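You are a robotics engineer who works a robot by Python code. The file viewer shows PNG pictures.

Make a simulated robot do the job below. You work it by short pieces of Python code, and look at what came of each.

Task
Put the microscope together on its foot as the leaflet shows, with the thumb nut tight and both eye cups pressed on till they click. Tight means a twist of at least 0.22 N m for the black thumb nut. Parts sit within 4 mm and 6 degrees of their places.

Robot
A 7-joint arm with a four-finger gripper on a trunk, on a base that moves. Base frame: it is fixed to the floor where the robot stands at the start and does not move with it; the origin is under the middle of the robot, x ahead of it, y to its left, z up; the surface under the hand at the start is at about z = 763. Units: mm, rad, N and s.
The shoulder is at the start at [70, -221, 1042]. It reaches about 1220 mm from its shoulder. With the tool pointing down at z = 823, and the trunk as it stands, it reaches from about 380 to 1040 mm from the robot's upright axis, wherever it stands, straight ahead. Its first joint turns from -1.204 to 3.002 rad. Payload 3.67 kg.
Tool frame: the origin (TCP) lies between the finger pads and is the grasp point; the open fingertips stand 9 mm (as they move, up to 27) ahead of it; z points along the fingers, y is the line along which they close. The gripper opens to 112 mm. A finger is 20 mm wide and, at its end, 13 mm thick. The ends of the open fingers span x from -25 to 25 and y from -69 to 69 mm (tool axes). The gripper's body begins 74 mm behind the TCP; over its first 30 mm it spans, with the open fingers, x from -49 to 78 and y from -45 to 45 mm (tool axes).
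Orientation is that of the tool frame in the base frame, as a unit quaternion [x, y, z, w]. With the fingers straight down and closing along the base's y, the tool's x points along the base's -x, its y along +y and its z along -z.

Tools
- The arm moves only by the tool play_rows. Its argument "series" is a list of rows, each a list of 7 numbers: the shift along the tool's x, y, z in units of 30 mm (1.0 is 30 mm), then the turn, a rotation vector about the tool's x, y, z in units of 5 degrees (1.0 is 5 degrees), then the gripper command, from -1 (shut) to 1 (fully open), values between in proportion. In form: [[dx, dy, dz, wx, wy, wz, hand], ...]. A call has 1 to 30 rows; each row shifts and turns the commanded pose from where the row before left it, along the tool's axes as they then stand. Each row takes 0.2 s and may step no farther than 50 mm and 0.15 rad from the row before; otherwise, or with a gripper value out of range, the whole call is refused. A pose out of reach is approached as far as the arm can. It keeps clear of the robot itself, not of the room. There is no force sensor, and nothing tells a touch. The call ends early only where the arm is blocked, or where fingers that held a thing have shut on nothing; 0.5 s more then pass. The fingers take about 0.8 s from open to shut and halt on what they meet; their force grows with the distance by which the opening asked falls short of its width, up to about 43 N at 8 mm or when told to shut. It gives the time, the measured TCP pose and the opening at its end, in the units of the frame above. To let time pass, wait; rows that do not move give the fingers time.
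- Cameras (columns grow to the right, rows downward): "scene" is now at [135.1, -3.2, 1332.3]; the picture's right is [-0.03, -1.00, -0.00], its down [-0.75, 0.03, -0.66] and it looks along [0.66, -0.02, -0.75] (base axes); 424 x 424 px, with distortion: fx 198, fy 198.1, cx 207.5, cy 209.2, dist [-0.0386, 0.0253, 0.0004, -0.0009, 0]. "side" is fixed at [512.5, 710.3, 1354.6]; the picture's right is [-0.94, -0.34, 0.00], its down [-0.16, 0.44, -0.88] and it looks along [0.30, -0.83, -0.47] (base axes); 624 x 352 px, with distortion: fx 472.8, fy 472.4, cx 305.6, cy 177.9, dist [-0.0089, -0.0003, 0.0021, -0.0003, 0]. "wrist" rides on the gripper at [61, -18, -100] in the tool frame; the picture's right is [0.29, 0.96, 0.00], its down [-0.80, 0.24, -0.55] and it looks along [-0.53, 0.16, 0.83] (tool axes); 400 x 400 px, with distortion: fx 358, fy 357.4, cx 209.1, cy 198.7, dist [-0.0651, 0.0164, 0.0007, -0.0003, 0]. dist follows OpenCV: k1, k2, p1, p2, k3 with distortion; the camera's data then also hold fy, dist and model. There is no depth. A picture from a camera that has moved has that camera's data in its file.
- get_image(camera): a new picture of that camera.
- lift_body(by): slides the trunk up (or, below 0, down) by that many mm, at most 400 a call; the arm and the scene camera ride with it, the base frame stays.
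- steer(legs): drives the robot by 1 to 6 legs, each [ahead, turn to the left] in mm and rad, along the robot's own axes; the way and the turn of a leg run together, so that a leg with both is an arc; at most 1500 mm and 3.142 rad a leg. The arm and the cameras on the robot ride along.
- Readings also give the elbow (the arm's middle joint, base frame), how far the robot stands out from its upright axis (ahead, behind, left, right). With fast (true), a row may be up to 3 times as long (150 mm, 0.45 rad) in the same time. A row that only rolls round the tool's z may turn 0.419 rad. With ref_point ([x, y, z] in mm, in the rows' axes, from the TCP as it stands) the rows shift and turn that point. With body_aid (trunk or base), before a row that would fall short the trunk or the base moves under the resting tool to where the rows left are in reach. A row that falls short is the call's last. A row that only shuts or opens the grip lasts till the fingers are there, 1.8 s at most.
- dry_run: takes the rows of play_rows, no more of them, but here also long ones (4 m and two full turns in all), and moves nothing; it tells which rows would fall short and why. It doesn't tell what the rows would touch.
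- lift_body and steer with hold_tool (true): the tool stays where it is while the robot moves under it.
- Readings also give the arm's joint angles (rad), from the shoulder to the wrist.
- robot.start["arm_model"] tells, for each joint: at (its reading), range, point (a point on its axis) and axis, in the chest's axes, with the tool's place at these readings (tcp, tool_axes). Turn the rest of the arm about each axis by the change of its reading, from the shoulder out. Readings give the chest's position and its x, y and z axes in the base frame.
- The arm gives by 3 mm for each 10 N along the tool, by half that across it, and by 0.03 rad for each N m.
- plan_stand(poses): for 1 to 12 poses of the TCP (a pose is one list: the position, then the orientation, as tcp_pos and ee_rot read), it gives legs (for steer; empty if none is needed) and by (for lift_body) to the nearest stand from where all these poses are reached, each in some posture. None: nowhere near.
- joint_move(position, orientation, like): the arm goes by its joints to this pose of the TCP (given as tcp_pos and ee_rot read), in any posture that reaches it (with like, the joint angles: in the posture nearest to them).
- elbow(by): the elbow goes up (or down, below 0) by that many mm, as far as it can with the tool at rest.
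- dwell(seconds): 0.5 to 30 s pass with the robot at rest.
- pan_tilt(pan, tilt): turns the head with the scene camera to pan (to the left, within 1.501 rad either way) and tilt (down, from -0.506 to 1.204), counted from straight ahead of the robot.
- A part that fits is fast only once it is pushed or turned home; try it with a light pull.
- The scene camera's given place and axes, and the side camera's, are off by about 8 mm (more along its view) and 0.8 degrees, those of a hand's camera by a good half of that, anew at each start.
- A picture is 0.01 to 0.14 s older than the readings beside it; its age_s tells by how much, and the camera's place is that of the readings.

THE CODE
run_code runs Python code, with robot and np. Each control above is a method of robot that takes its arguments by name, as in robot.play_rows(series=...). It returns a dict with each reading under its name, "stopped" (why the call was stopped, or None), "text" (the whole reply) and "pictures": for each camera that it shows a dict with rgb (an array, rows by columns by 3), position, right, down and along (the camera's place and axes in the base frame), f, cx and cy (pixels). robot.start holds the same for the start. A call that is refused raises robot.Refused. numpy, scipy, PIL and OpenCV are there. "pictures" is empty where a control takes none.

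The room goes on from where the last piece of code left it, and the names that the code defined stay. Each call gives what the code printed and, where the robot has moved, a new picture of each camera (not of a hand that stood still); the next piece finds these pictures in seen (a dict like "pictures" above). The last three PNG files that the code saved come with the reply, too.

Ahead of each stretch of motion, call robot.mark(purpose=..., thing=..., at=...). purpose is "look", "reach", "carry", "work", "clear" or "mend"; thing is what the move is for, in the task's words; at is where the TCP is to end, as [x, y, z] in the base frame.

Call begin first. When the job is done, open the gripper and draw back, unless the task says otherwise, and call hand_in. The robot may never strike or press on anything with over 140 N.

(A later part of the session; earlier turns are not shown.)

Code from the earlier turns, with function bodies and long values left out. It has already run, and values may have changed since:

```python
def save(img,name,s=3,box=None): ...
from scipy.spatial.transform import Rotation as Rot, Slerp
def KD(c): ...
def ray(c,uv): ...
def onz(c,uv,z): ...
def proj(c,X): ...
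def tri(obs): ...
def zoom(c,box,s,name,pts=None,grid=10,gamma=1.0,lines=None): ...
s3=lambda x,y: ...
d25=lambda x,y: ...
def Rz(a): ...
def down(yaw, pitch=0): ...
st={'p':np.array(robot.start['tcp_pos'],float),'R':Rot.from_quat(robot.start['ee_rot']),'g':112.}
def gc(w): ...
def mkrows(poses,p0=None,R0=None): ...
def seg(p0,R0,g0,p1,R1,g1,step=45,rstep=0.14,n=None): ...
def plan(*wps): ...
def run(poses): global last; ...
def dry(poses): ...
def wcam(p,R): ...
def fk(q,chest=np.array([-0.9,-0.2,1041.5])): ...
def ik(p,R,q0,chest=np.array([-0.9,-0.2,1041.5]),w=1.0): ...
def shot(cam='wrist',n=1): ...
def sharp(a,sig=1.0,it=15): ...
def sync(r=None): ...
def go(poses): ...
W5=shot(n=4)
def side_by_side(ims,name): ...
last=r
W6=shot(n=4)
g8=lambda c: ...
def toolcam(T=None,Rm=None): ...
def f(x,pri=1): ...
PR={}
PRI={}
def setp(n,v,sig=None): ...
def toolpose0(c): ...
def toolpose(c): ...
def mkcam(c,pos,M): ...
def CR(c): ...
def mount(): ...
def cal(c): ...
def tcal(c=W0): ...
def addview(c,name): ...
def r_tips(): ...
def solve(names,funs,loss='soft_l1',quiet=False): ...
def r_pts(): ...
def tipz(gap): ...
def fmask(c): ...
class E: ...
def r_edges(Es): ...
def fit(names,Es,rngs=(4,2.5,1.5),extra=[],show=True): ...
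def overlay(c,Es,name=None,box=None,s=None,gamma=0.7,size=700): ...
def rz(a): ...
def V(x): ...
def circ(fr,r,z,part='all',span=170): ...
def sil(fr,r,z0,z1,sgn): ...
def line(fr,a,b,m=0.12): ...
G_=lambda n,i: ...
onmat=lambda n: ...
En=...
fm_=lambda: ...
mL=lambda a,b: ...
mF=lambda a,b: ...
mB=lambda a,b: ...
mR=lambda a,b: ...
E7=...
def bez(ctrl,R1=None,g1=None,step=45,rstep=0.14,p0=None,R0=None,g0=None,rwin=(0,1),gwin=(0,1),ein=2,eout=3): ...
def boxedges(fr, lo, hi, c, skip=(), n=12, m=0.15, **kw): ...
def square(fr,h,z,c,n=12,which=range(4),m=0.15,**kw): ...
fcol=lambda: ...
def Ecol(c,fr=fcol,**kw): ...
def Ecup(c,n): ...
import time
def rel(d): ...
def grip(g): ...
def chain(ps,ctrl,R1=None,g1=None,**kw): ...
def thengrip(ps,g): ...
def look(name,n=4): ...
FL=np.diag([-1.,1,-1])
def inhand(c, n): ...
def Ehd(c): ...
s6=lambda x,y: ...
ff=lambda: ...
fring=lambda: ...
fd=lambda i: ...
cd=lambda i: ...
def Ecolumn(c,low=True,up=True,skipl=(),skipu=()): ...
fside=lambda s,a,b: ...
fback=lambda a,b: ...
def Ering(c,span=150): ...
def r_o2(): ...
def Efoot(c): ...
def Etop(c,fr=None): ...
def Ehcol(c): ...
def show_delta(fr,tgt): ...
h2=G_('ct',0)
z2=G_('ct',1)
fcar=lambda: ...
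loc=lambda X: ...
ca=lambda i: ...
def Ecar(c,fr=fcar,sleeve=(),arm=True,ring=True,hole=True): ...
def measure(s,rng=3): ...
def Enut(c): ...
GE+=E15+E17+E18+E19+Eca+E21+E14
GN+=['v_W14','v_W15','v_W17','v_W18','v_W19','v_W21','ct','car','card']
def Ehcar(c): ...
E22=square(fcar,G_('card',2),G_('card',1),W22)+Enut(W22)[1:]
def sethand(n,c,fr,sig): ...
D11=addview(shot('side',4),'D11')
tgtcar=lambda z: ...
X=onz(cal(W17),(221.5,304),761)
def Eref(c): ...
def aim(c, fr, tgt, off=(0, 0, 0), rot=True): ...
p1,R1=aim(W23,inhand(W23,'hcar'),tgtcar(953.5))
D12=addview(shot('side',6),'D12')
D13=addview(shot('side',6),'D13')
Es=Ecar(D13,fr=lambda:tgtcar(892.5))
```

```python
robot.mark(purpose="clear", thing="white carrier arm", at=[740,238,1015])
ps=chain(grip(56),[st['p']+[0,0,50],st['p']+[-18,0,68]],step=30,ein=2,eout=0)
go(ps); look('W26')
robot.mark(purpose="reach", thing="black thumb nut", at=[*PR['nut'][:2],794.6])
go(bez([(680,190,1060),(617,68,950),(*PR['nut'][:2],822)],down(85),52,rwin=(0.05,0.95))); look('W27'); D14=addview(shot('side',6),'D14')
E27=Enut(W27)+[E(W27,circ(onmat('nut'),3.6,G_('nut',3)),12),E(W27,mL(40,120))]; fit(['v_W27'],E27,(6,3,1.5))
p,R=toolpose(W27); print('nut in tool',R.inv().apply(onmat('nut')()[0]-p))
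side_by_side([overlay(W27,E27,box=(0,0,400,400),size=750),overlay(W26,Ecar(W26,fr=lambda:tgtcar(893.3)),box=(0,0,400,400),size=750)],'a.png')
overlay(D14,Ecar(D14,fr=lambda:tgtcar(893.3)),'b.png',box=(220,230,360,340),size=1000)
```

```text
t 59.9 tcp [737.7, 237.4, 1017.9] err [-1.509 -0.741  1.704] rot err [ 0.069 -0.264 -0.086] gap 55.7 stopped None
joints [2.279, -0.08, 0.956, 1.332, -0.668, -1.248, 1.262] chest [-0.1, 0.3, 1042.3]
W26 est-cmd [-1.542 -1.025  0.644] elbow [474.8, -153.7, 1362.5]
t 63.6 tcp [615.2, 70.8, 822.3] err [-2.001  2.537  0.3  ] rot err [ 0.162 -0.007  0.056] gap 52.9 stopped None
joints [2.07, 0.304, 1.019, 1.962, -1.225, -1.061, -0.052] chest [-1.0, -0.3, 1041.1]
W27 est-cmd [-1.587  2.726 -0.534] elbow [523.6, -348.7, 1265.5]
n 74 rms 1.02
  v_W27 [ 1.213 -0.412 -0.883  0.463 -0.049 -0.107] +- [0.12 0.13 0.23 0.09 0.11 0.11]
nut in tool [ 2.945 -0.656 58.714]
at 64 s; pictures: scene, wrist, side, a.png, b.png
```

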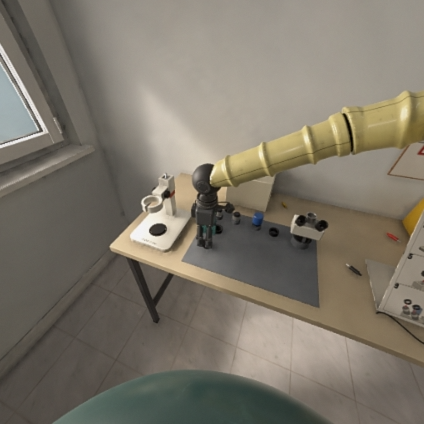

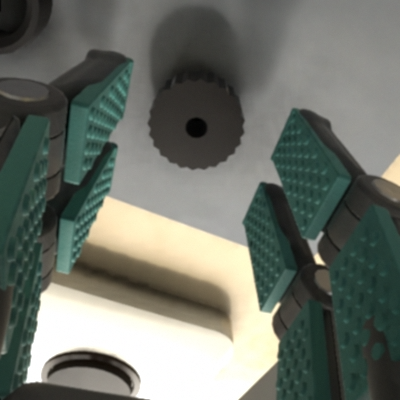

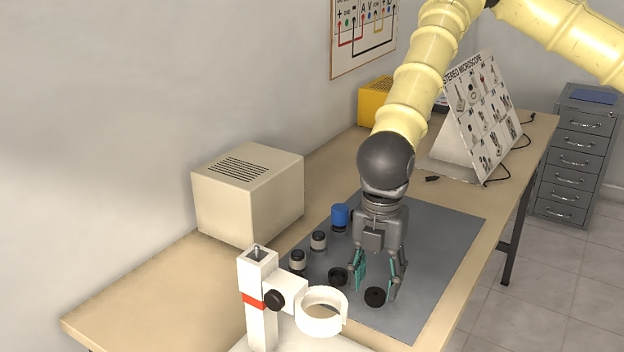

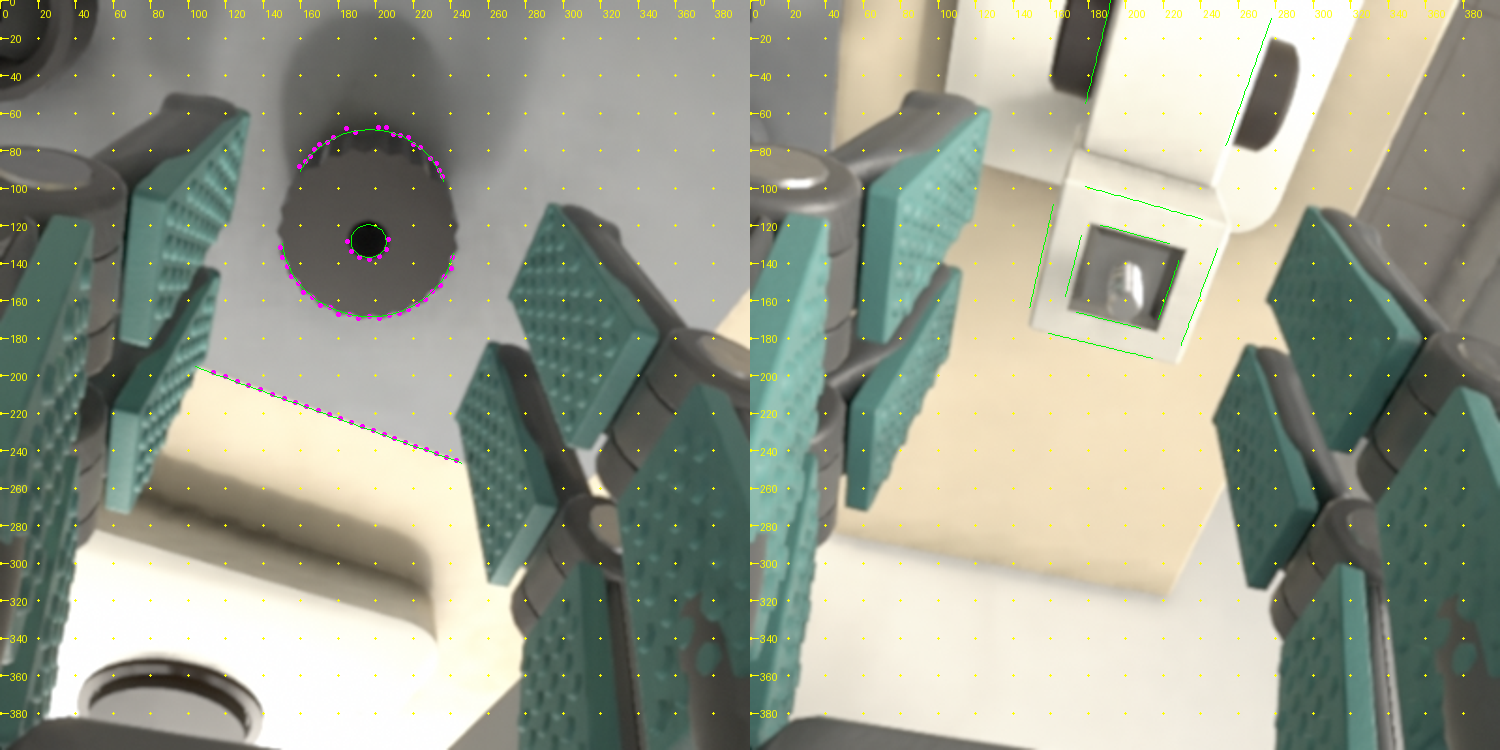

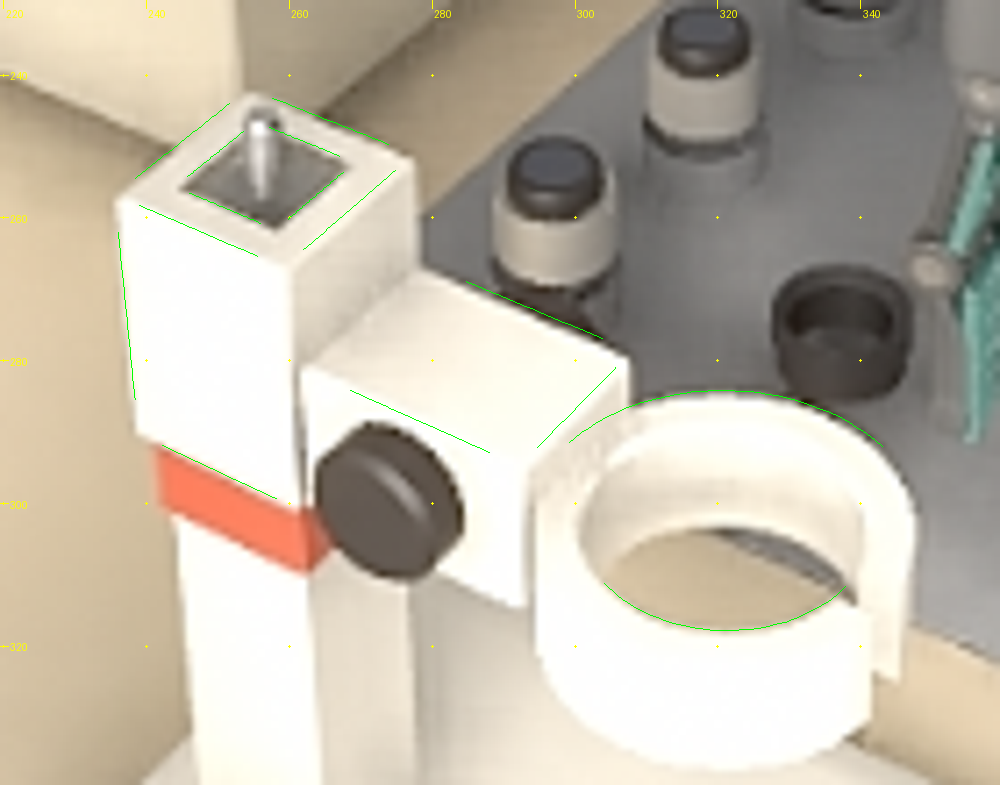

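```python
setp('nuth',[4.0],[1])
E27=Enut(W27)+[E(W27,circ(onmat('nut'),G_('nuth',0),G_('nut',3)),16),E(W27,mL(40,120))]
En2=En+E7[2:]+Enut(W21)+E27+[E(c,circ(onmat('nut'),G_('nuth',0),G_('nut',3)),12) for c in (W21,W22,W5,W6)]
fit(['nut','nuth','v_W27'],En2,(3,2))
p,R=toolpose(W27); d=R.inv().apply(onmat('nut')()[0]-p); print('nut in tool',d)
ps=bez([rel([d[0]-0.4,d[1],12]),rel([d[0]-0.4,d[1],d[2]-33])],None,46,step=12,ein=0,eout=2)
go(thengrip(ps,31)); look('W28')
setp('hnut',[0,0,33],[3,3,3])
def Ehnut(c,n='hnut'):
    fr=inhand(c,n); return [E(c,circ(fr,G_('nut',2),G_('nut',3),'far',130)),E(c,circ(fr,G_('nut',2),0,'near',110)),E(c,circ(fr,G_('nuth',0),G_('nut',3)),16)]
Eh=Ehnut(W28); fit(['hnut'],Eh,(6,3,2))
overlay(W28,Eh,'a.png',box=(60,40,340,280),size=1000)
```

```text
n 345 rms 0.9
  nut [617.46   68.632  18.118  17.959] +- [0.07 0.07 0.06 0.12]
  nuth [4.32] +- [0.05]
  v_W27 [ 1.442 -0.289 -0.274  0.182 -0.065 -0.07 ] +- [0.13 0.15 0.26 0.1  0.11 0.11]
nut in tool [ 2.415 -0.621 59.338]
t 65.5 tcp [617.6, 66.6, 795.3] err [-0.044  0.399 -0.362] rot err [0.169 0.155 0.056] gap 36.0 stopped None
joints [2.039, 0.3, 0.997, 1.962, -1.265, -1.033, -0.038] chest [-0.4, -1.1, 1042.7]
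W28 est-cmd [-0.348  0.536 -0.788] elbow [530.0, -347.5, 1253.6]
n 42 rms 1.35
  hnut [-0.87   0.07  33.425] +- [0.19 0.08 0.32]
at 66 s; pictures: scene, wrist, side, a.png
```

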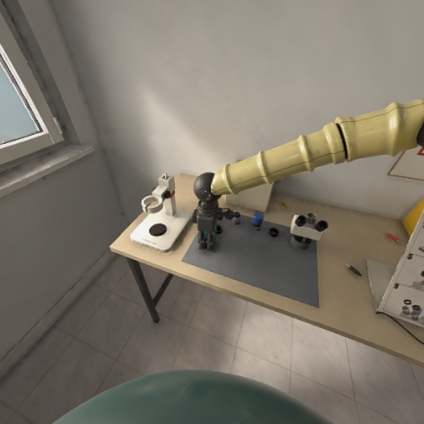

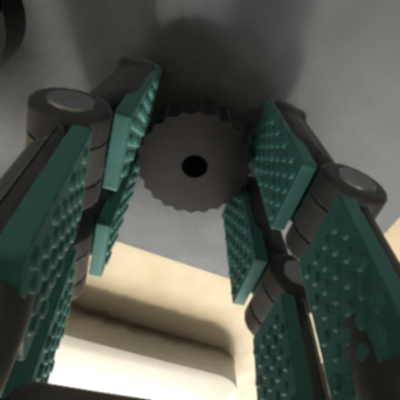

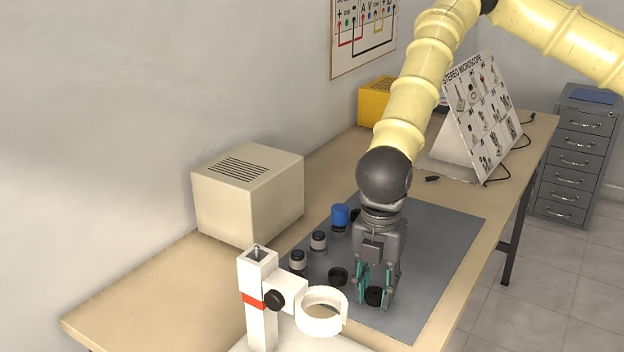

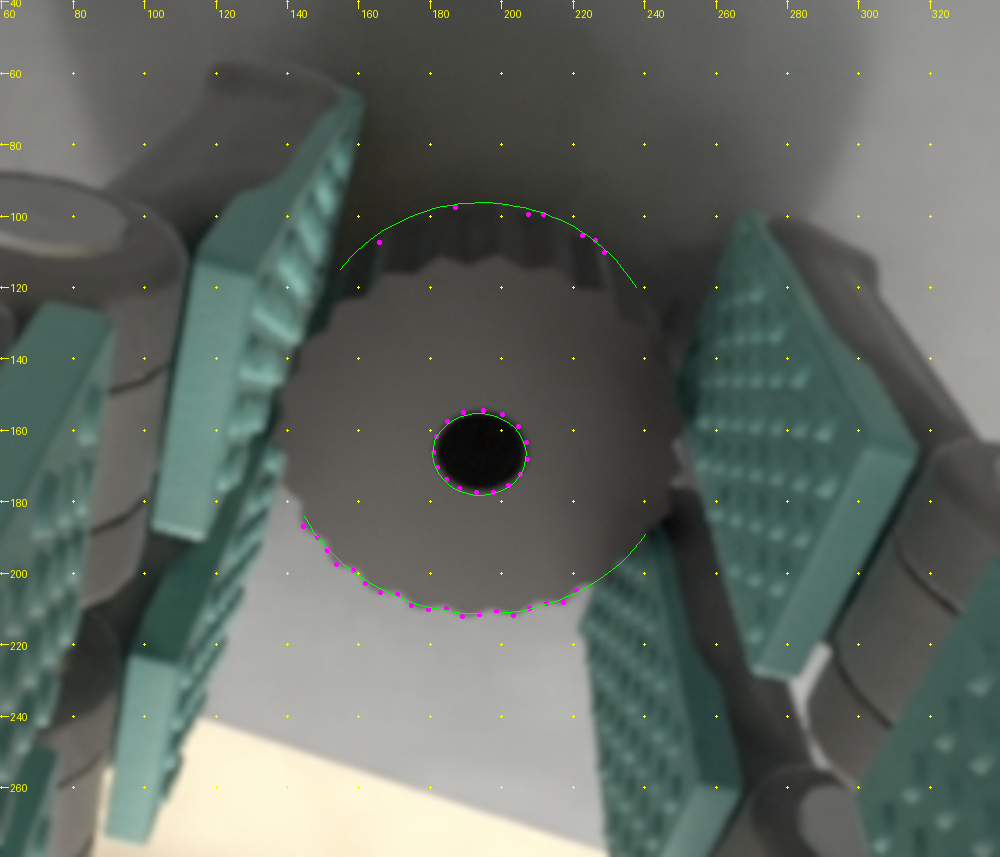

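```python
robot.mark(purpose="carry", thing="black thumb nut onto the stud", at=[755,238.4,1000])
ps=bez([(617,67,980),(720,190,1090),(754.6,238,1014)],down(205),None,step=42,rwin=(0.05,0.97),rstep=0.148); print(len(ps))
go(ps); print(last['text']); look('W29'); D15=addview(shot('side',6),'D15')
Eh=Ehnut(W29); fit(['hnut'],Eh,(3,2))
setp('carf',[*PR['foot'][:2],893.3,PR['foot'][2]+180],[.4,.4,.6,1]); fcarf=lambda:(PR['carf'][:3],rz(PR['carf'][3]))
E26=Ecar(W26,fr=fcarf,ring=False)+square(ff,h2,z2,W26,which=[1,3]); ED14=Ecar(D14,fr=fcarf)
fit(['carf','v_W26'],E26+ED14,(3,1.5))
E29=Ecar(W29,fr=fcarf)
overlay(W29,Eh+E29,'a.png',box=(0,0,400,400),size=1200)
overlay(D15,[E(D15,circ(inhand(W29,'hnut'),18,0,'near'))],'b.png',box=(220,200,300,280),size=800)
```

```text
19
t 69.7 tcp [752.5, 237.5, 1014.6] err [-2.1 -0.5  0.6] rot err [ 0.36  -0.037 -0.29 ] gap 36.0 stopped None
joints [1.944, 0.033, 1.431, 1.283, -1.176, -1.555, -2.354] chest [-0.4, -0.9, 1042.2]
t: 69.7
tcp_pos: [752.5, 237.5, 1014.6]
ee_rot: [0.977, 0.214, 0.001, -0.003]
finger_gap: 36.0
joint angles: [1.944, 0.033, 1.431, 1.283, -1.176, -1.555, -2.354]
elbow: [560.0, -202.7, 1227.8]
joints allow a turn about the tool's z of: [5.236, -0.698]
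trunk travel left (down, up): [-490.0, 350.0]
robot x, y, heading: [2.8, -0.3, -0.001]
stands out: [825.0, 280.0, 303.0, 300.0]
chest position: [-0.4, -0.9, 1042.2]
chest axes: [[1.0, 0.0, -0.0002], [0.0, 1.0, 0.0001], [0.0002, -0.0001, 1.0]]
head pan, tilt: [0.119, 0.721]
W29 est-cmd [-2.231 -0.325  0.289] elbow [560.0, -202.7, 1227.8]
n 53 rms 1.59
  hnut [-0.907  0.116 33.498] +- [0.13 0.07 0.25]
n 325 rms 0.92
  carf [754.307 238.92  893.006 166.323] +- [0.14 0.09 0.13 0.11]
  v_W26 [ 0.188 -0.489 -2.471  0.033  0.087 -0.091] +- [0.22 0.15 0.31 0.11 0.11 0.1 ]
at 70 s; pictures: scene, wrist, side, a.png, b.png
```

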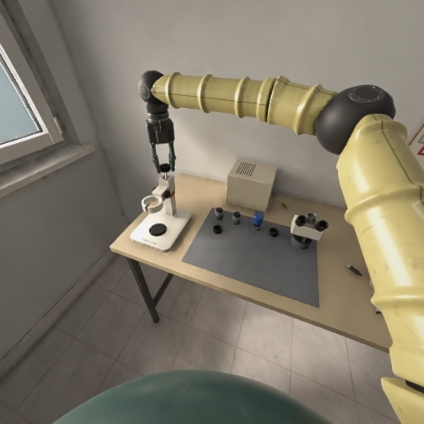

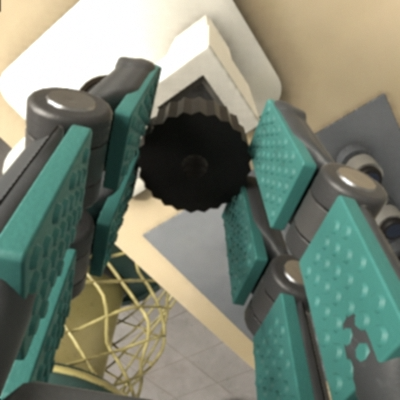

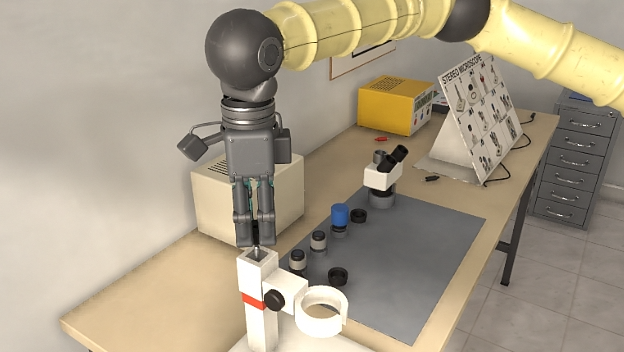

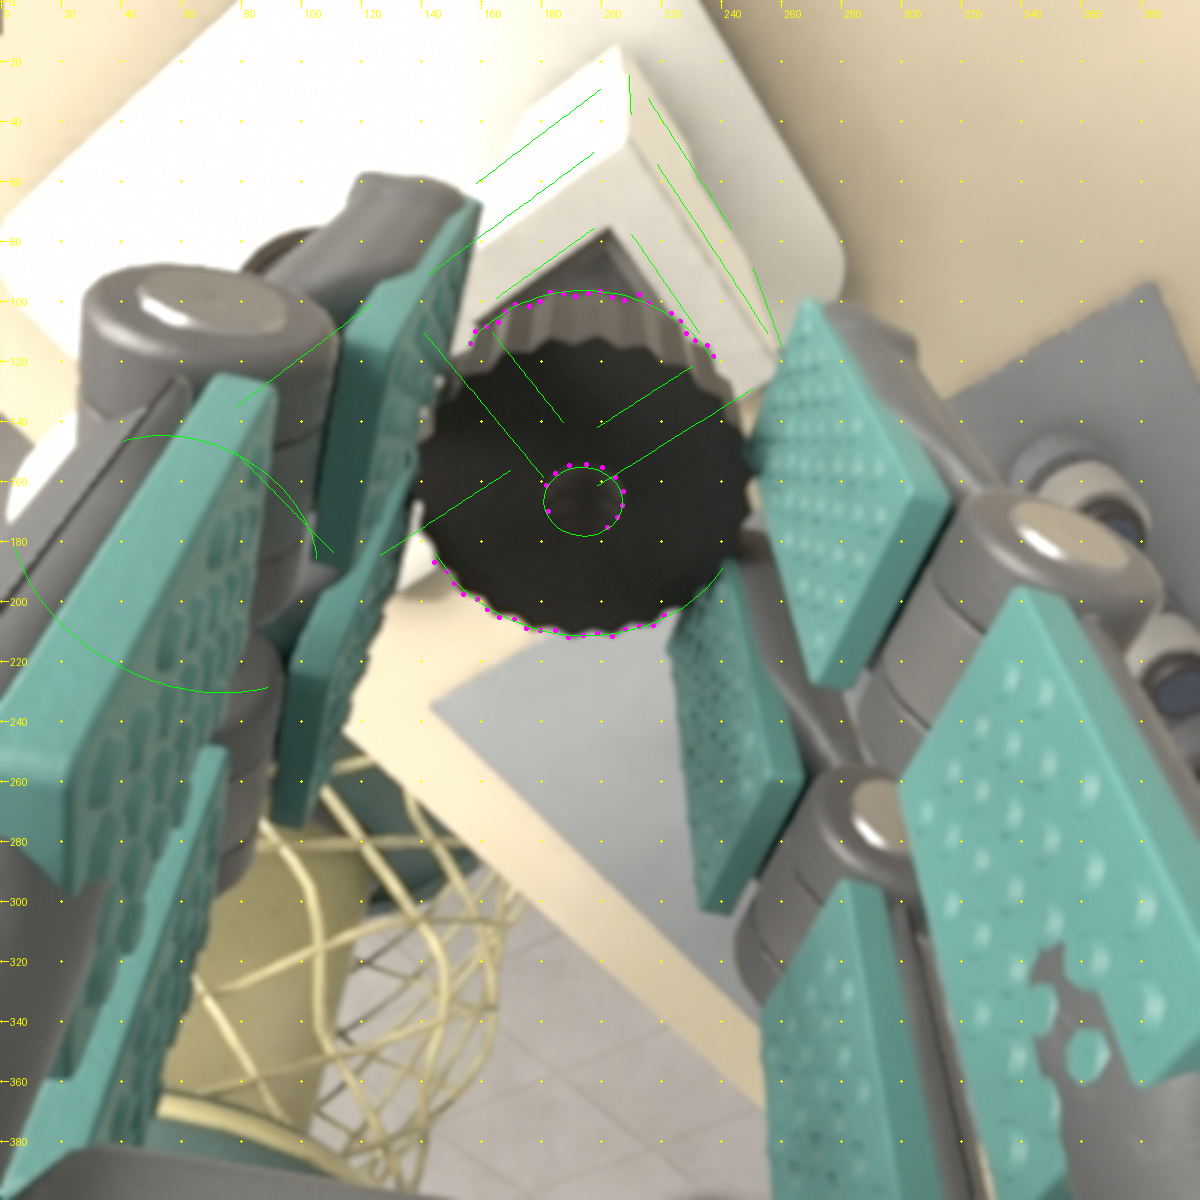

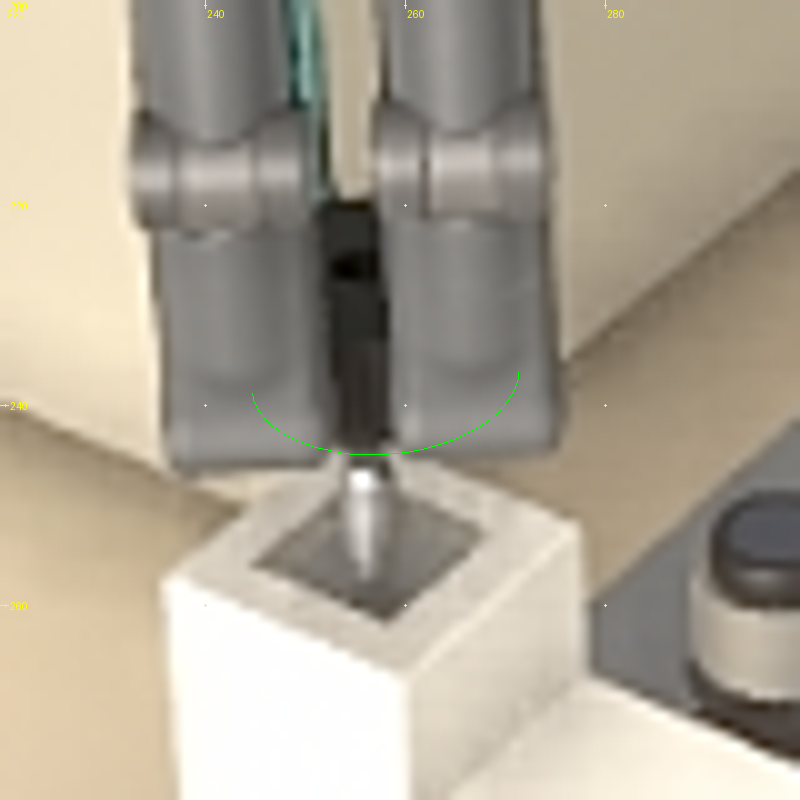

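```python
PR['card'][1]=60; PR['card'][2]=12.5
def Esl(c,which):
    return square(fcarf,G_('card',2),G_('card',1),c,which=which,excl=lambda x,y:np.hypot(x-194,(y-153)*1.0)<62)
E29=Esl(W29,[2,3])+[E(W29,fback(-55,30)),E(W29,fside(1,-110,-20)),E(W29,mL(5,55)),E(W29,mF(5,300)),E(W29,mL(270,305)),E(W29,mB(3,25))]
PR['carf'][:3]=[*PR['foot'][:2],893.2]
fit(['v_W29'],E29,(5,2.5,1.5))
PRI['carf']=(np.array([*PR['foot'][:2],893.2,166.6]),np.array([.2,.2,.5,1]))
E25=square(fcarf,G_('card',2),G_('card',1),W25)+square(ff,h2,z2,W25,which=[1,3])+[E(W25,fside(-1,-10,15))]
E26=square(fcarf,G_('card',2),G_('card',1),W26)+[E(W26,fside(-1,-10,15)),E(W26,mL(215,260)),E(W26,fside(1,-50,15))]
fit(['v_W29','v_W26','v_W25','carf'],E29+E26+E25+ED14,(3,1.5))
tstud=lambda z:(ff()[0]+[0,0,z],np.eye(3))
def upright(fr,t):
    # target frame with the part's z turned the shortest way to the axis of t
    o,M=fr(); a=M[:,2]; b=t[1][:,2]; v=np.cross(a,b); ang=np.arctan2(np.linalg.norm(v),a@b)
    return t[0],Rot.from_rotvec(v/(np.linalg.norm(v)+1e-12)*ang).as_matrix()@M
fr=inhand(W29,'hnut'); show_delta(fr,upright(fr,tstud(967.4)))
overlay(W29,Eh+E29,'a.png',box=(0,0,400,400),size=1000)
```

```text
n 133 rms 0.63
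  v_W29 [ 1.148  0.309  0.724 -0.103 -0.324  0.114] +- [0.2  0.12 0.22 0.03 0.04 0.03]
n 537 rms 0.66
  v_W29 [ 2.261  0.468  0.142 -0.169 -0.121  0.073] +- [0.17 0.12 0.22 0.03 0.04 0.03]
  v_W26 [-0.853 -0.651 -0.062 -0.156  0.05   0.169] +- [0.19 0.11 0.23 0.04 0.11 0.1 ]
  v_W25 [-0.7   -0.2    0.054 -0.049 -0.001  0.047] +- [0.14 0.04 0.19 0.04 0.11 0.11]
  carf [754.692 238.735 892.111 166.624] +- [0.11 0.05 0.11 0.12]
part [753.959 237.776 980.93 ] target [755.057 238.418 967.4  ] delta [  1.097   0.642 -13.53 ] rot (deg, base) [-0.206  0.178  0.   ]
at 70 s; pictures: a.png
```

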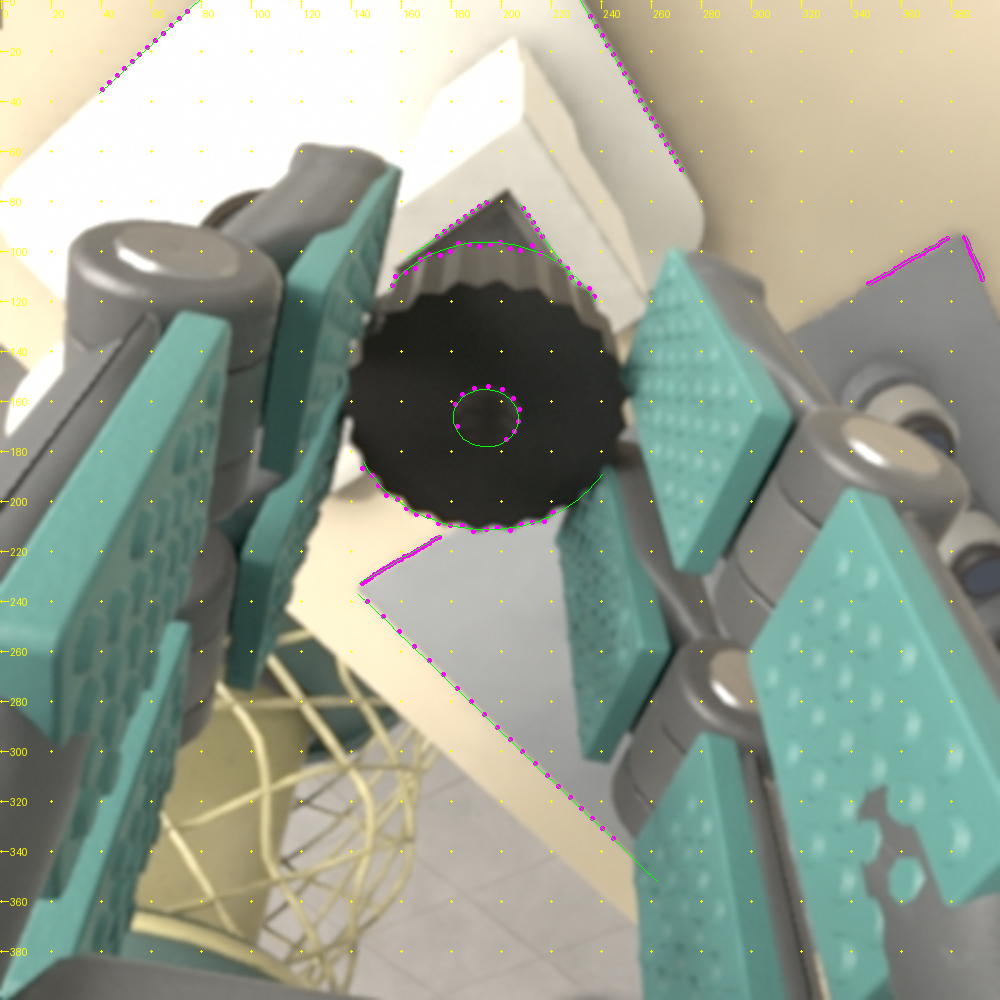

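```python
GE+=E29+E26+E25+ED14+E27
GN+=['v_W29','v_W26','v_W25','v_W27','carf','nuth']; GN=list(dict.fromkeys(GN))
PRI.pop('carf'); PRI['card'][0][1]=60; PRI['card'][0][2]=12.5
r_c=lambda:(PR['carf'][:2]-PR['foot'][:2])/0.25
for e in GE: e.measure(1.5)
t0=time.time(); sd=solve(GN,[r_edges(GE),r_pts,r_tips,r_o2,r_c]); print(time.time()-t0)
for n in ['mount','foot','carf','cd','ct','fd','matz','card','nut','v_W29','v_W27','v_W26','v_W25','v_W21','v_W19','side']: print(n,PR[n],sd[n].round(2))
fit(['hnut'],Eh,(2,))
fr=inhand(W29,'hnut'); show_delta(fr,upright(fr,tstud(967.4)))
```

```text
48.8637170791626
mount [-6.139  5.57   9.842 -0.569  0.256 -0.034] [0.2  0.11 0.48 0.04 0.04 0.04]
foot [754.597 238.436 -13.448] [0.24 0.19 0.07]
carf [754.159 238.807 893.281 166.318] [0.26 0.2  0.55 0.22]
cd [ 16.676 873.351  12.131 946.889   3.9   967.4  ] [ 0.03  0.53  0.04  0.53 10.   10.  ]
ct [  9.095 949.956] [0.03 0.53]
fd [775.938  85.29   39.983 105.401  28.675  34.379   0.997 195.   ] [ 0.56  0.11  0.13  0.19  0.12  0.09  0.59 20.  ]
matz [762.451] [0.52]
card [ 20.474  59.545  12.351  71.633  18.978  33.857 104.185  35.414  26.61   23.334] [0.04 0.18 0.03 0.19 0.07 0.34 0.25 0.28 0.23 0.53]
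nut [616.778  68.396  17.968  18.392] [0.23 0.19 0.08 0.2 ]
v_W29 [ 1.367  0.09   0.337 -0.141 -0.059  0.119] [0.36 0.25 0.31 0.05 0.06 0.05]
v_W27 [ 0.674  0.213 -0.591  0.086 -0.051 -0.022] [0.26 0.27 0.35 0.1  0.11 0.11]
v_W26 [-0.766 -0.542 -0.202 -0.15   0.086  0.078] [0.27 0.21 0.3  0.05 0.11 0.1 ]
v_W25 [-0.328 -0.17  -0.577 -0.108  0.051  0.004] [0.26 0.2  0.28 0.06 0.11 0.11]
v_W21 [-0.185  0.567  0.916 -0.149  0.131 -0.11 ] [0.24 0.27 0.28 0.06 0.07 0.06]
v_W19 [-0.035 -0.421 -0.766 -0.083  0.035 -0.   ] [0.22 0.2  0.22 0.04 0.06 0.09]
side [ 2.971  3.517 -0.739  0.125 -0.353  0.436] [0.83 0.94 0.91 0.06 0.06 0.06]
n 52 rms 1.63
  hnut [-0.54  -0.06  33.112] +- [0.14 0.07 0.25]
part [753.288 237.728 981.513] target [754.597 238.436 967.4  ] delta [  1.309   0.709 -14.113] rot (deg, base) [-0.235  0.116  0.   ]
at 70 s; pictures: none, as the robot has not moved
```

```python
ZST=968.1
p1,R1=aim(W29,fr,upright(fr,tstud(ZST+1.5)))
go(bez([[p1[0],p1[1],st['p'][2]-5],p1],R1,step=6,ein=0,eout=1)); look('W30')
def Eback(c): return Esl(c,[2,3])+square(fcarf,G_('card',0),G_('card',1),c,which=[2,3])+[E(c,fback(-50,30)),E(c,fside(1,-110,-20)),E(c,mL(5,45)),E(c,mF(5,280))]
E30=Eback(W30); fit(['v_W30'],E30,(4,2,1.5))
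fr=inhand(W30,'hnut'); show_delta(fr,upright(fr,tstud(ZST)))
overlay(W30,Ehnut(W30)+E30,'a.png',box=(0,0,400,400),size=1000)
```

```text
t 70.5 tcp [755.8, 238.3, 1002.8] err [-0.176 -0.545  0.714] rot err [ 0.148 -0.253 -0.178] gap 36.0 stopped None
joints [1.927, 0.03, 1.431, 1.285, -1.196, -1.555, -2.349] chest [-0.2, -1.1, 1042.8]
W30 est-cmd [-0.987 -0.405  0.881] elbow [559.8, -200.0, 1220.0]
n 97 rms 0.33
  v_W30 [-0.356  1.058  0.114 -0.28  -0.279  0.06 ] +- [0.09 0.1  0.24 0.04 0.03 0.04]
part [754.353 239.13  969.968] target [754.597 238.436 968.1  ] delta [ 0.244 -0.694 -1.868] rot (deg, base) [ 0.335  0.405 -0.   ]
at 71 s; pictures: scene, wrist, side, a.png
```

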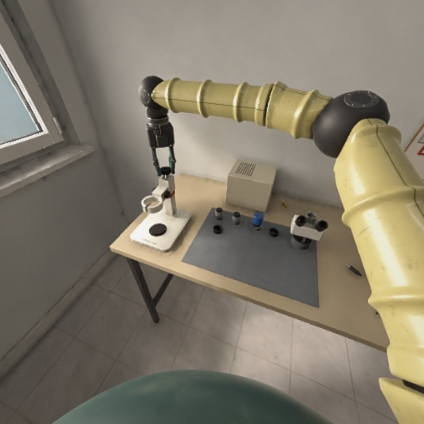

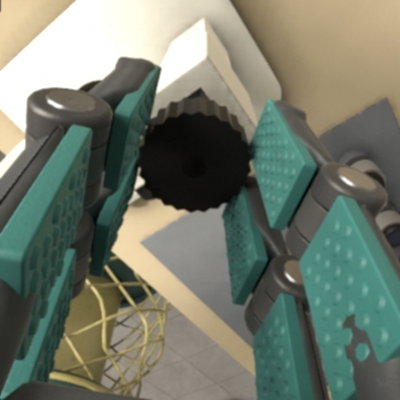

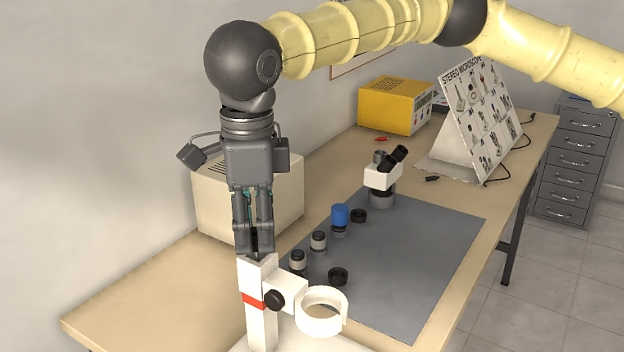

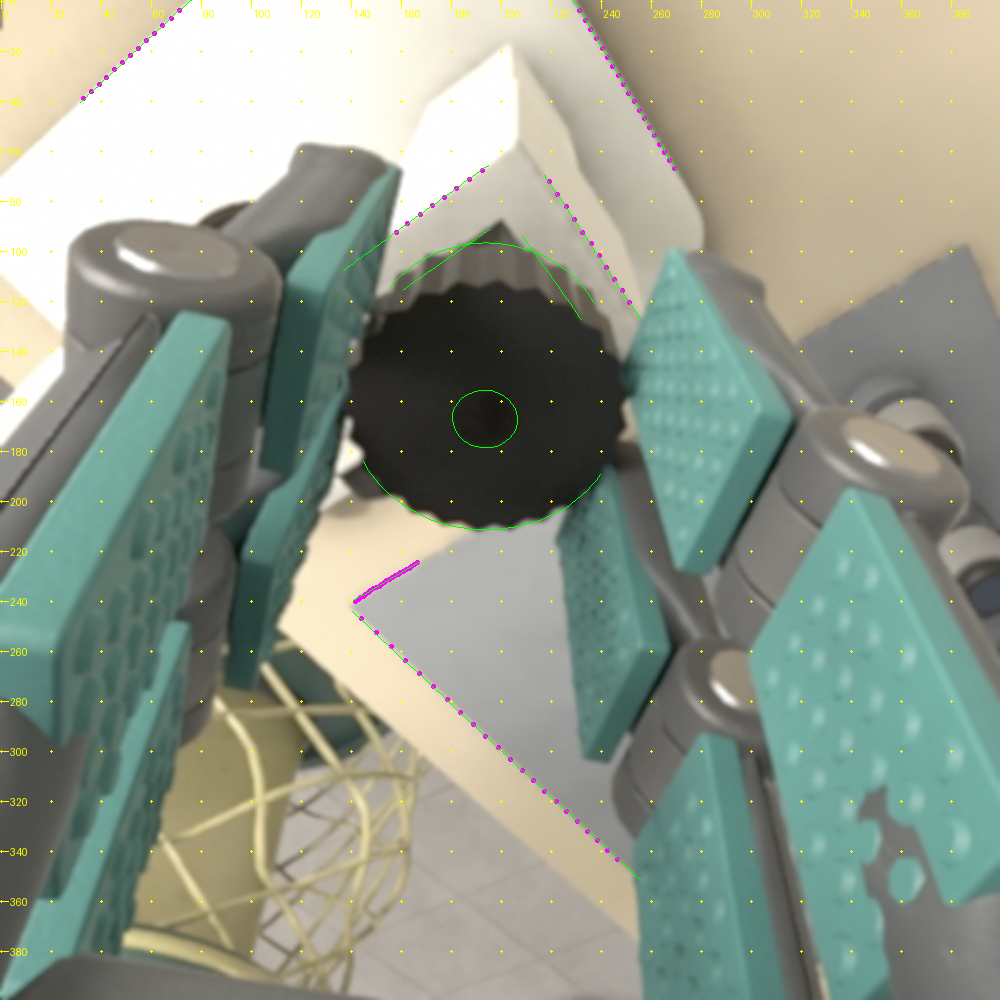

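```python
p1,R1=aim(W30,fr,upright(fr,tstud(ZST-4.5)))
R1=Rot.concatenate([R1,R1,st['R']]).mean()
go(bez([[p1[0],p1[1],st['p'][2]-1],p1],R1,step=2.5,ein=0,eout=0)); look('W31')
E31=Eback(W31); fit(['v_W31'],E31,(4,2,1.5))
setp('hnut2',PR['hnut'],[3,3,3]); Eh=Ehnut(W31,'hnut2'); fit(['hnut2'],Eh,(3,2))
fr=inhand(W31,'hnut'); show_delta(fr,upright(fr,tstud(ZST)))
overlay(W31,Eh+E31,'a.png',box=(60,0,340,280),size=900)
```

```text
t 71.4 tcp [756.0, 237.5, 997.9] err [-0.455 -0.457  2.184] rot err [-0.001  0.198 -0.043] gap 36.0 stopped None
joints [1.92, 0.03, 1.426, 1.281, -1.189, -1.553, -2.356] chest [-0.7, -0.7, 1042.8]
W31 est-cmd [-1.112  0.871  0.971] elbow [561.7, -200.6, 1217.2]
n 94 rms 0.32
  v_W31 [-0.456  0.195  0.366 -0.338 -0.229  0.063] +- [0.08 0.1  0.24 0.04 0.03 0.04]
n 59 rms 1.57
  hnut2 [-0.398 -0.119 32.974] +- [0.12 0.07 0.24]
part [754.187 238.645 963.947] target [754.597 238.436 968.1  ] delta [ 0.41  -0.208  4.153] rot (deg, base) [ 0.354 -0.322 -0.   ]
at 71 s; pictures: scene, wrist, side, a.png
```

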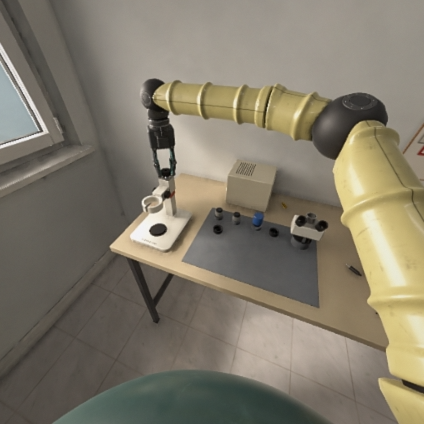

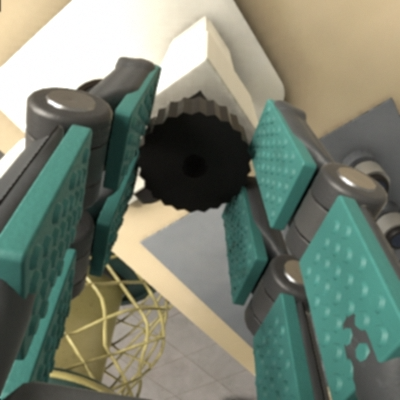

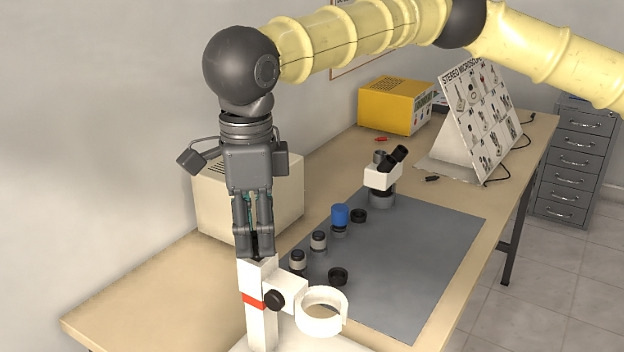

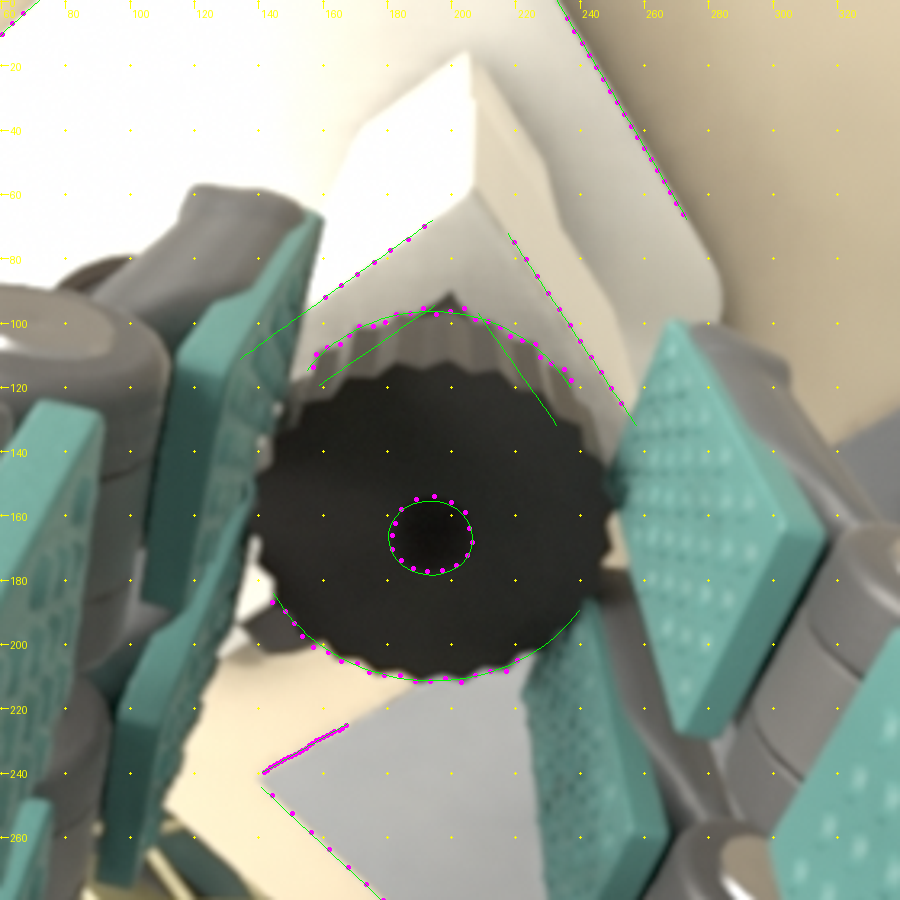

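```python
go(bez([st['p']+[0.2,-0.2,-4]],step=2.5,ein=0,eout=0)); look('W32')
E32=Eback(W32); fit(['v_W32'],E32,(4,2,1.5))
Eh=Ehnut(W32,'hnut2'); fit(['hnut2'],Eh,(3,2))
fr=inhand(W32,'hnut'); show_delta(fr,upright(fr,tstud(ZST)))
```

```text
t 72.2 tcp [755.4, 238.3, 993.2] err [-1.255  0.543  1.484] rot err [ 0.198  0.36  -0.043] gap 36.0 stopped None
joints [1.916, 0.031, 1.424, 1.285, -1.19, -1.548, -2.354] chest [-0.6, -0.7, 1042.7]
W32 est-cmd [-1.397  0.447  1.435] elbow [560.7, -201.8, 1215.0]
n 93 rms 0.33
  v_W32 [-0.617  0.847  0.136 -0.265 -0.309  0.07 ] +- [0.08 0.09 0.24 0.04 0.03 0.04]
n 54 rms 1.6
  hnut2 [-0.524 -0.017 33.086] +- [0.12 0.07 0.24]
part [753.892 238.803 960.18 ] target [754.597 238.436 968.1  ] delta [ 0.705 -0.366  7.92 ] rot (deg, base) [ 0.128 -0.405  0.   ]
at 72 s; pictures: scene, wrist, side
```

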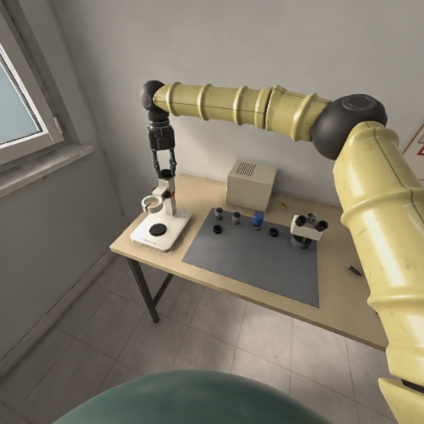

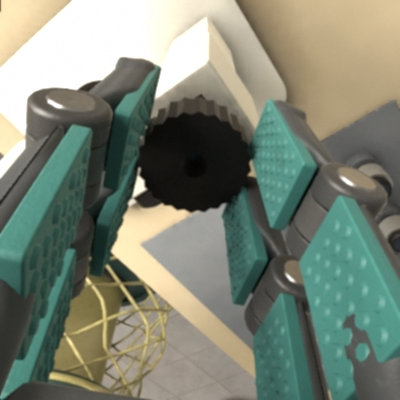

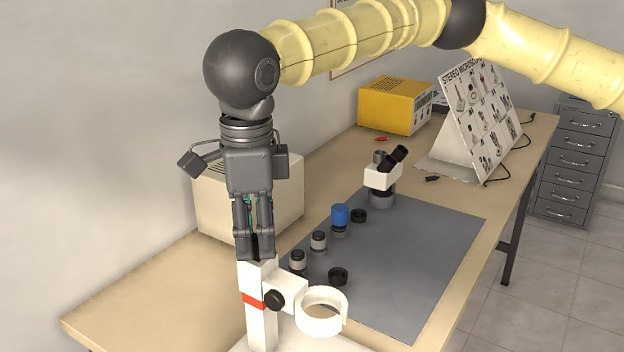

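```python
go(bez([st['p']+[0.4,-0.2,-6]],step=2.5,ein=0,eout=0)); look('W33')
E33=Eback(W33); fit(['v_W33'],E33,(4,2,1.5))
Eh=Ehnut(W33,'hnut2'); fit(['hnut2'],Eh,(3,2))
fr=inhand(W33,'hnut'); show_delta(fr,upright(fr,tstud(ZST)))
overlay(W33,Eh+E33,'a.png',box=(60,0,340,280),size=900)
```

```text
t 73.0 tcp [754.0, 238.1, 993.6] err [-3.055  0.543  7.884] rot err [ 0.223  0.248 -0.043] gap 36.0 stopped None
joints [1.916, 0.031, 1.421, 1.285, -1.189, -1.543, -2.354] chest [-0.1, 0.4, 1042.8]
W33 est-cmd [-3.206  1.685  6.602] elbow [563.4, -198.5, 1215.3]
n 92 rms 0.32
  v_W33 [ 0.459  0.177 -0.199 -0.303 -0.246  0.13 ] +- [0.08 0.09 0.23 0.04 0.03 0.04]
n 57 rms 1.64
  hnut2 [-0.675 -0.084 33.394] +- [0.13 0.07 0.25]
part [753.605 239.184 959.011] target [754.597 238.436 968.1  ] delta [ 0.992 -0.748  9.089] rot (deg, base) [ 0.104 -0.327 -0.   ]
at 73 s; pictures: scene, wrist, side, a.png
```

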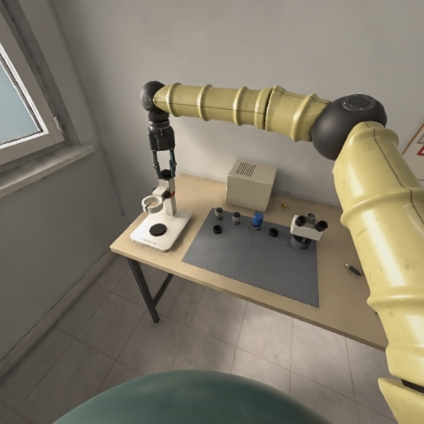

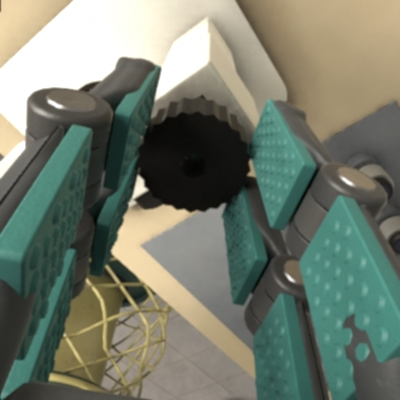

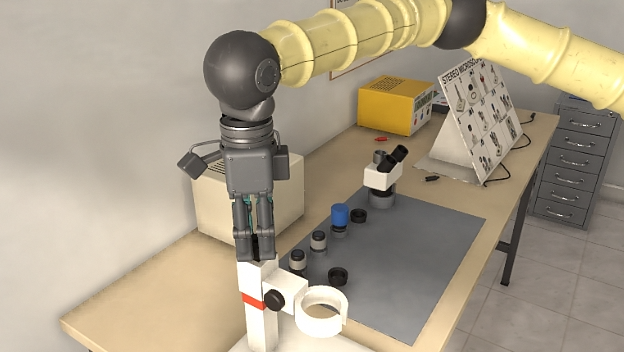

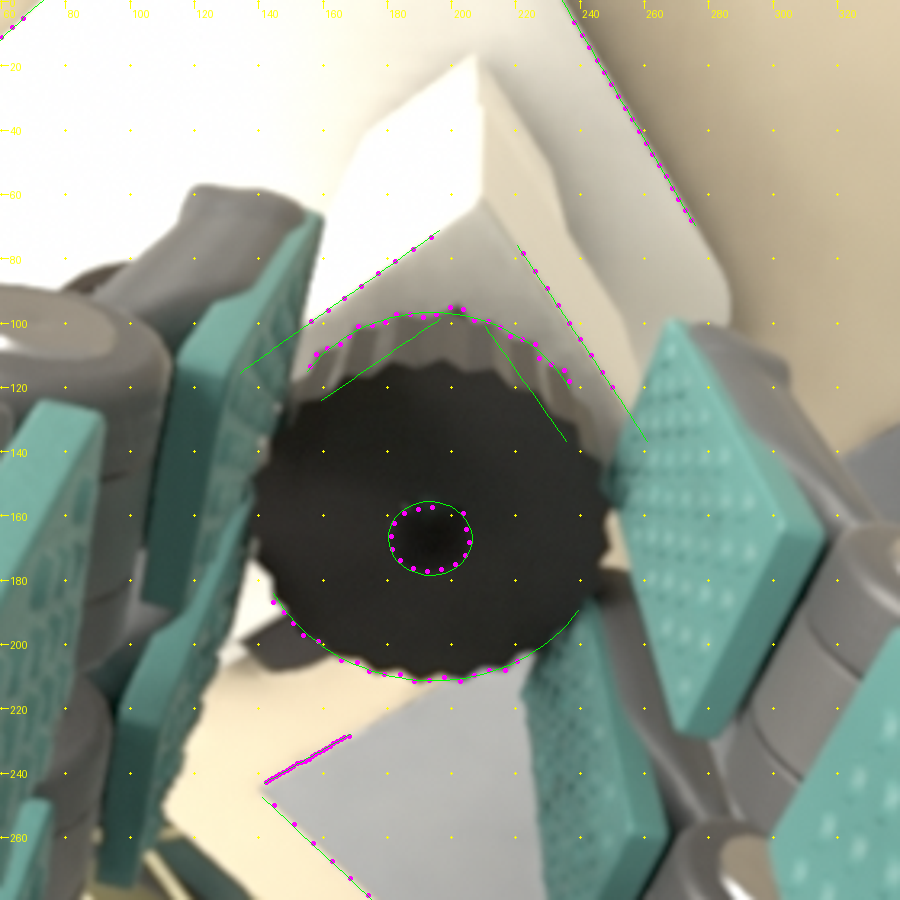

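```python
def roll(deg,step=22,ps=None,g=None):
    p,R,g0=(st['p'],st['R'],st['g']) if not ps else ps[-1]
    g=g0 if g is None else g
    n=int(np.ceil(abs(deg)/step))+1; w=np.ones(n); w[0]=w[-1]=.5; a=np.cumsum(w)/w.sum()*deg
    return (ps or [])+[(p.copy(),R*Rot.from_euler('z',x,degrees=True),g) for x in a]
def Eany(c):
    ex=lambda x,y:(np.hypot(x-194,(y-153))<64) or y>135 or x<160 or x>262
    o,M=fcarf(); v=M.T@(cal(c)['position']-o); wh=[i for i,n in enumerate([(1,0),(0,1),(-1,0),(0,-1)]) if v[:2]@np.array(n)>10]
    return square(fcarf,G_('card',0),G_('card',1),c,which=wh,excl=ex,n=20,m=0.05)
def yawof(R): x=R.apply([1,0,0]); return np.degrees(np.arctan2(-x[1],-x[0]))
def twist(c): return np.degrees((toolpose0(c)[1]*c['cmd_R'].inv()).as_rotvec())
robot.mark(purpose="work", thing="screw the black thumb nut down", at=[754.6,238.4,986])
ps=[(st['p']+[-0.4,0.2,1.5],st['R']*Rot.from_euler('z',6,degrees=True),31)]
ps=roll(284,22,ps)
go(ps); look('W34'); D16=addview(shot('side',6),'D16'); print(yawof(st['R']),twist(W34),toolpose0(W34)[0])
Eh=Ehnut(W34,'hnut2'); fit(['hnut2'],Eh,(3,2))
side_by_side([overlay(W34,Eh+Eany(W34),box=(60,0,340,280),size=700),zoom(D16,(225,225,295,295),10,None)],'a.png')
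```

```text
t 76.4 tcp [754.8, 238.8, 990.3] err [-1.855  1.043  3.084] rot err [0.561 0.044 0.026] gap 35.4 stopped None
joints [2.384, -0.239, 0.674, 1.292, -0.321, -1.131, 2.276] chest [-1.7, 0.0, 1041.2]
W34 est-cmd [-2.663  1.305  2.629] elbow [435.3, -74.7, 1386.0]
-84.99929445692165 [ 0.569 -0.047  0.102] [753.991 239.062 989.845]
n 59 rms 1.72
  hnut2 [-0.238 -0.187 32.407] +- [0.12 0.07 0.24]
at 76 s; pictures: scene, wrist, side, a.png
```

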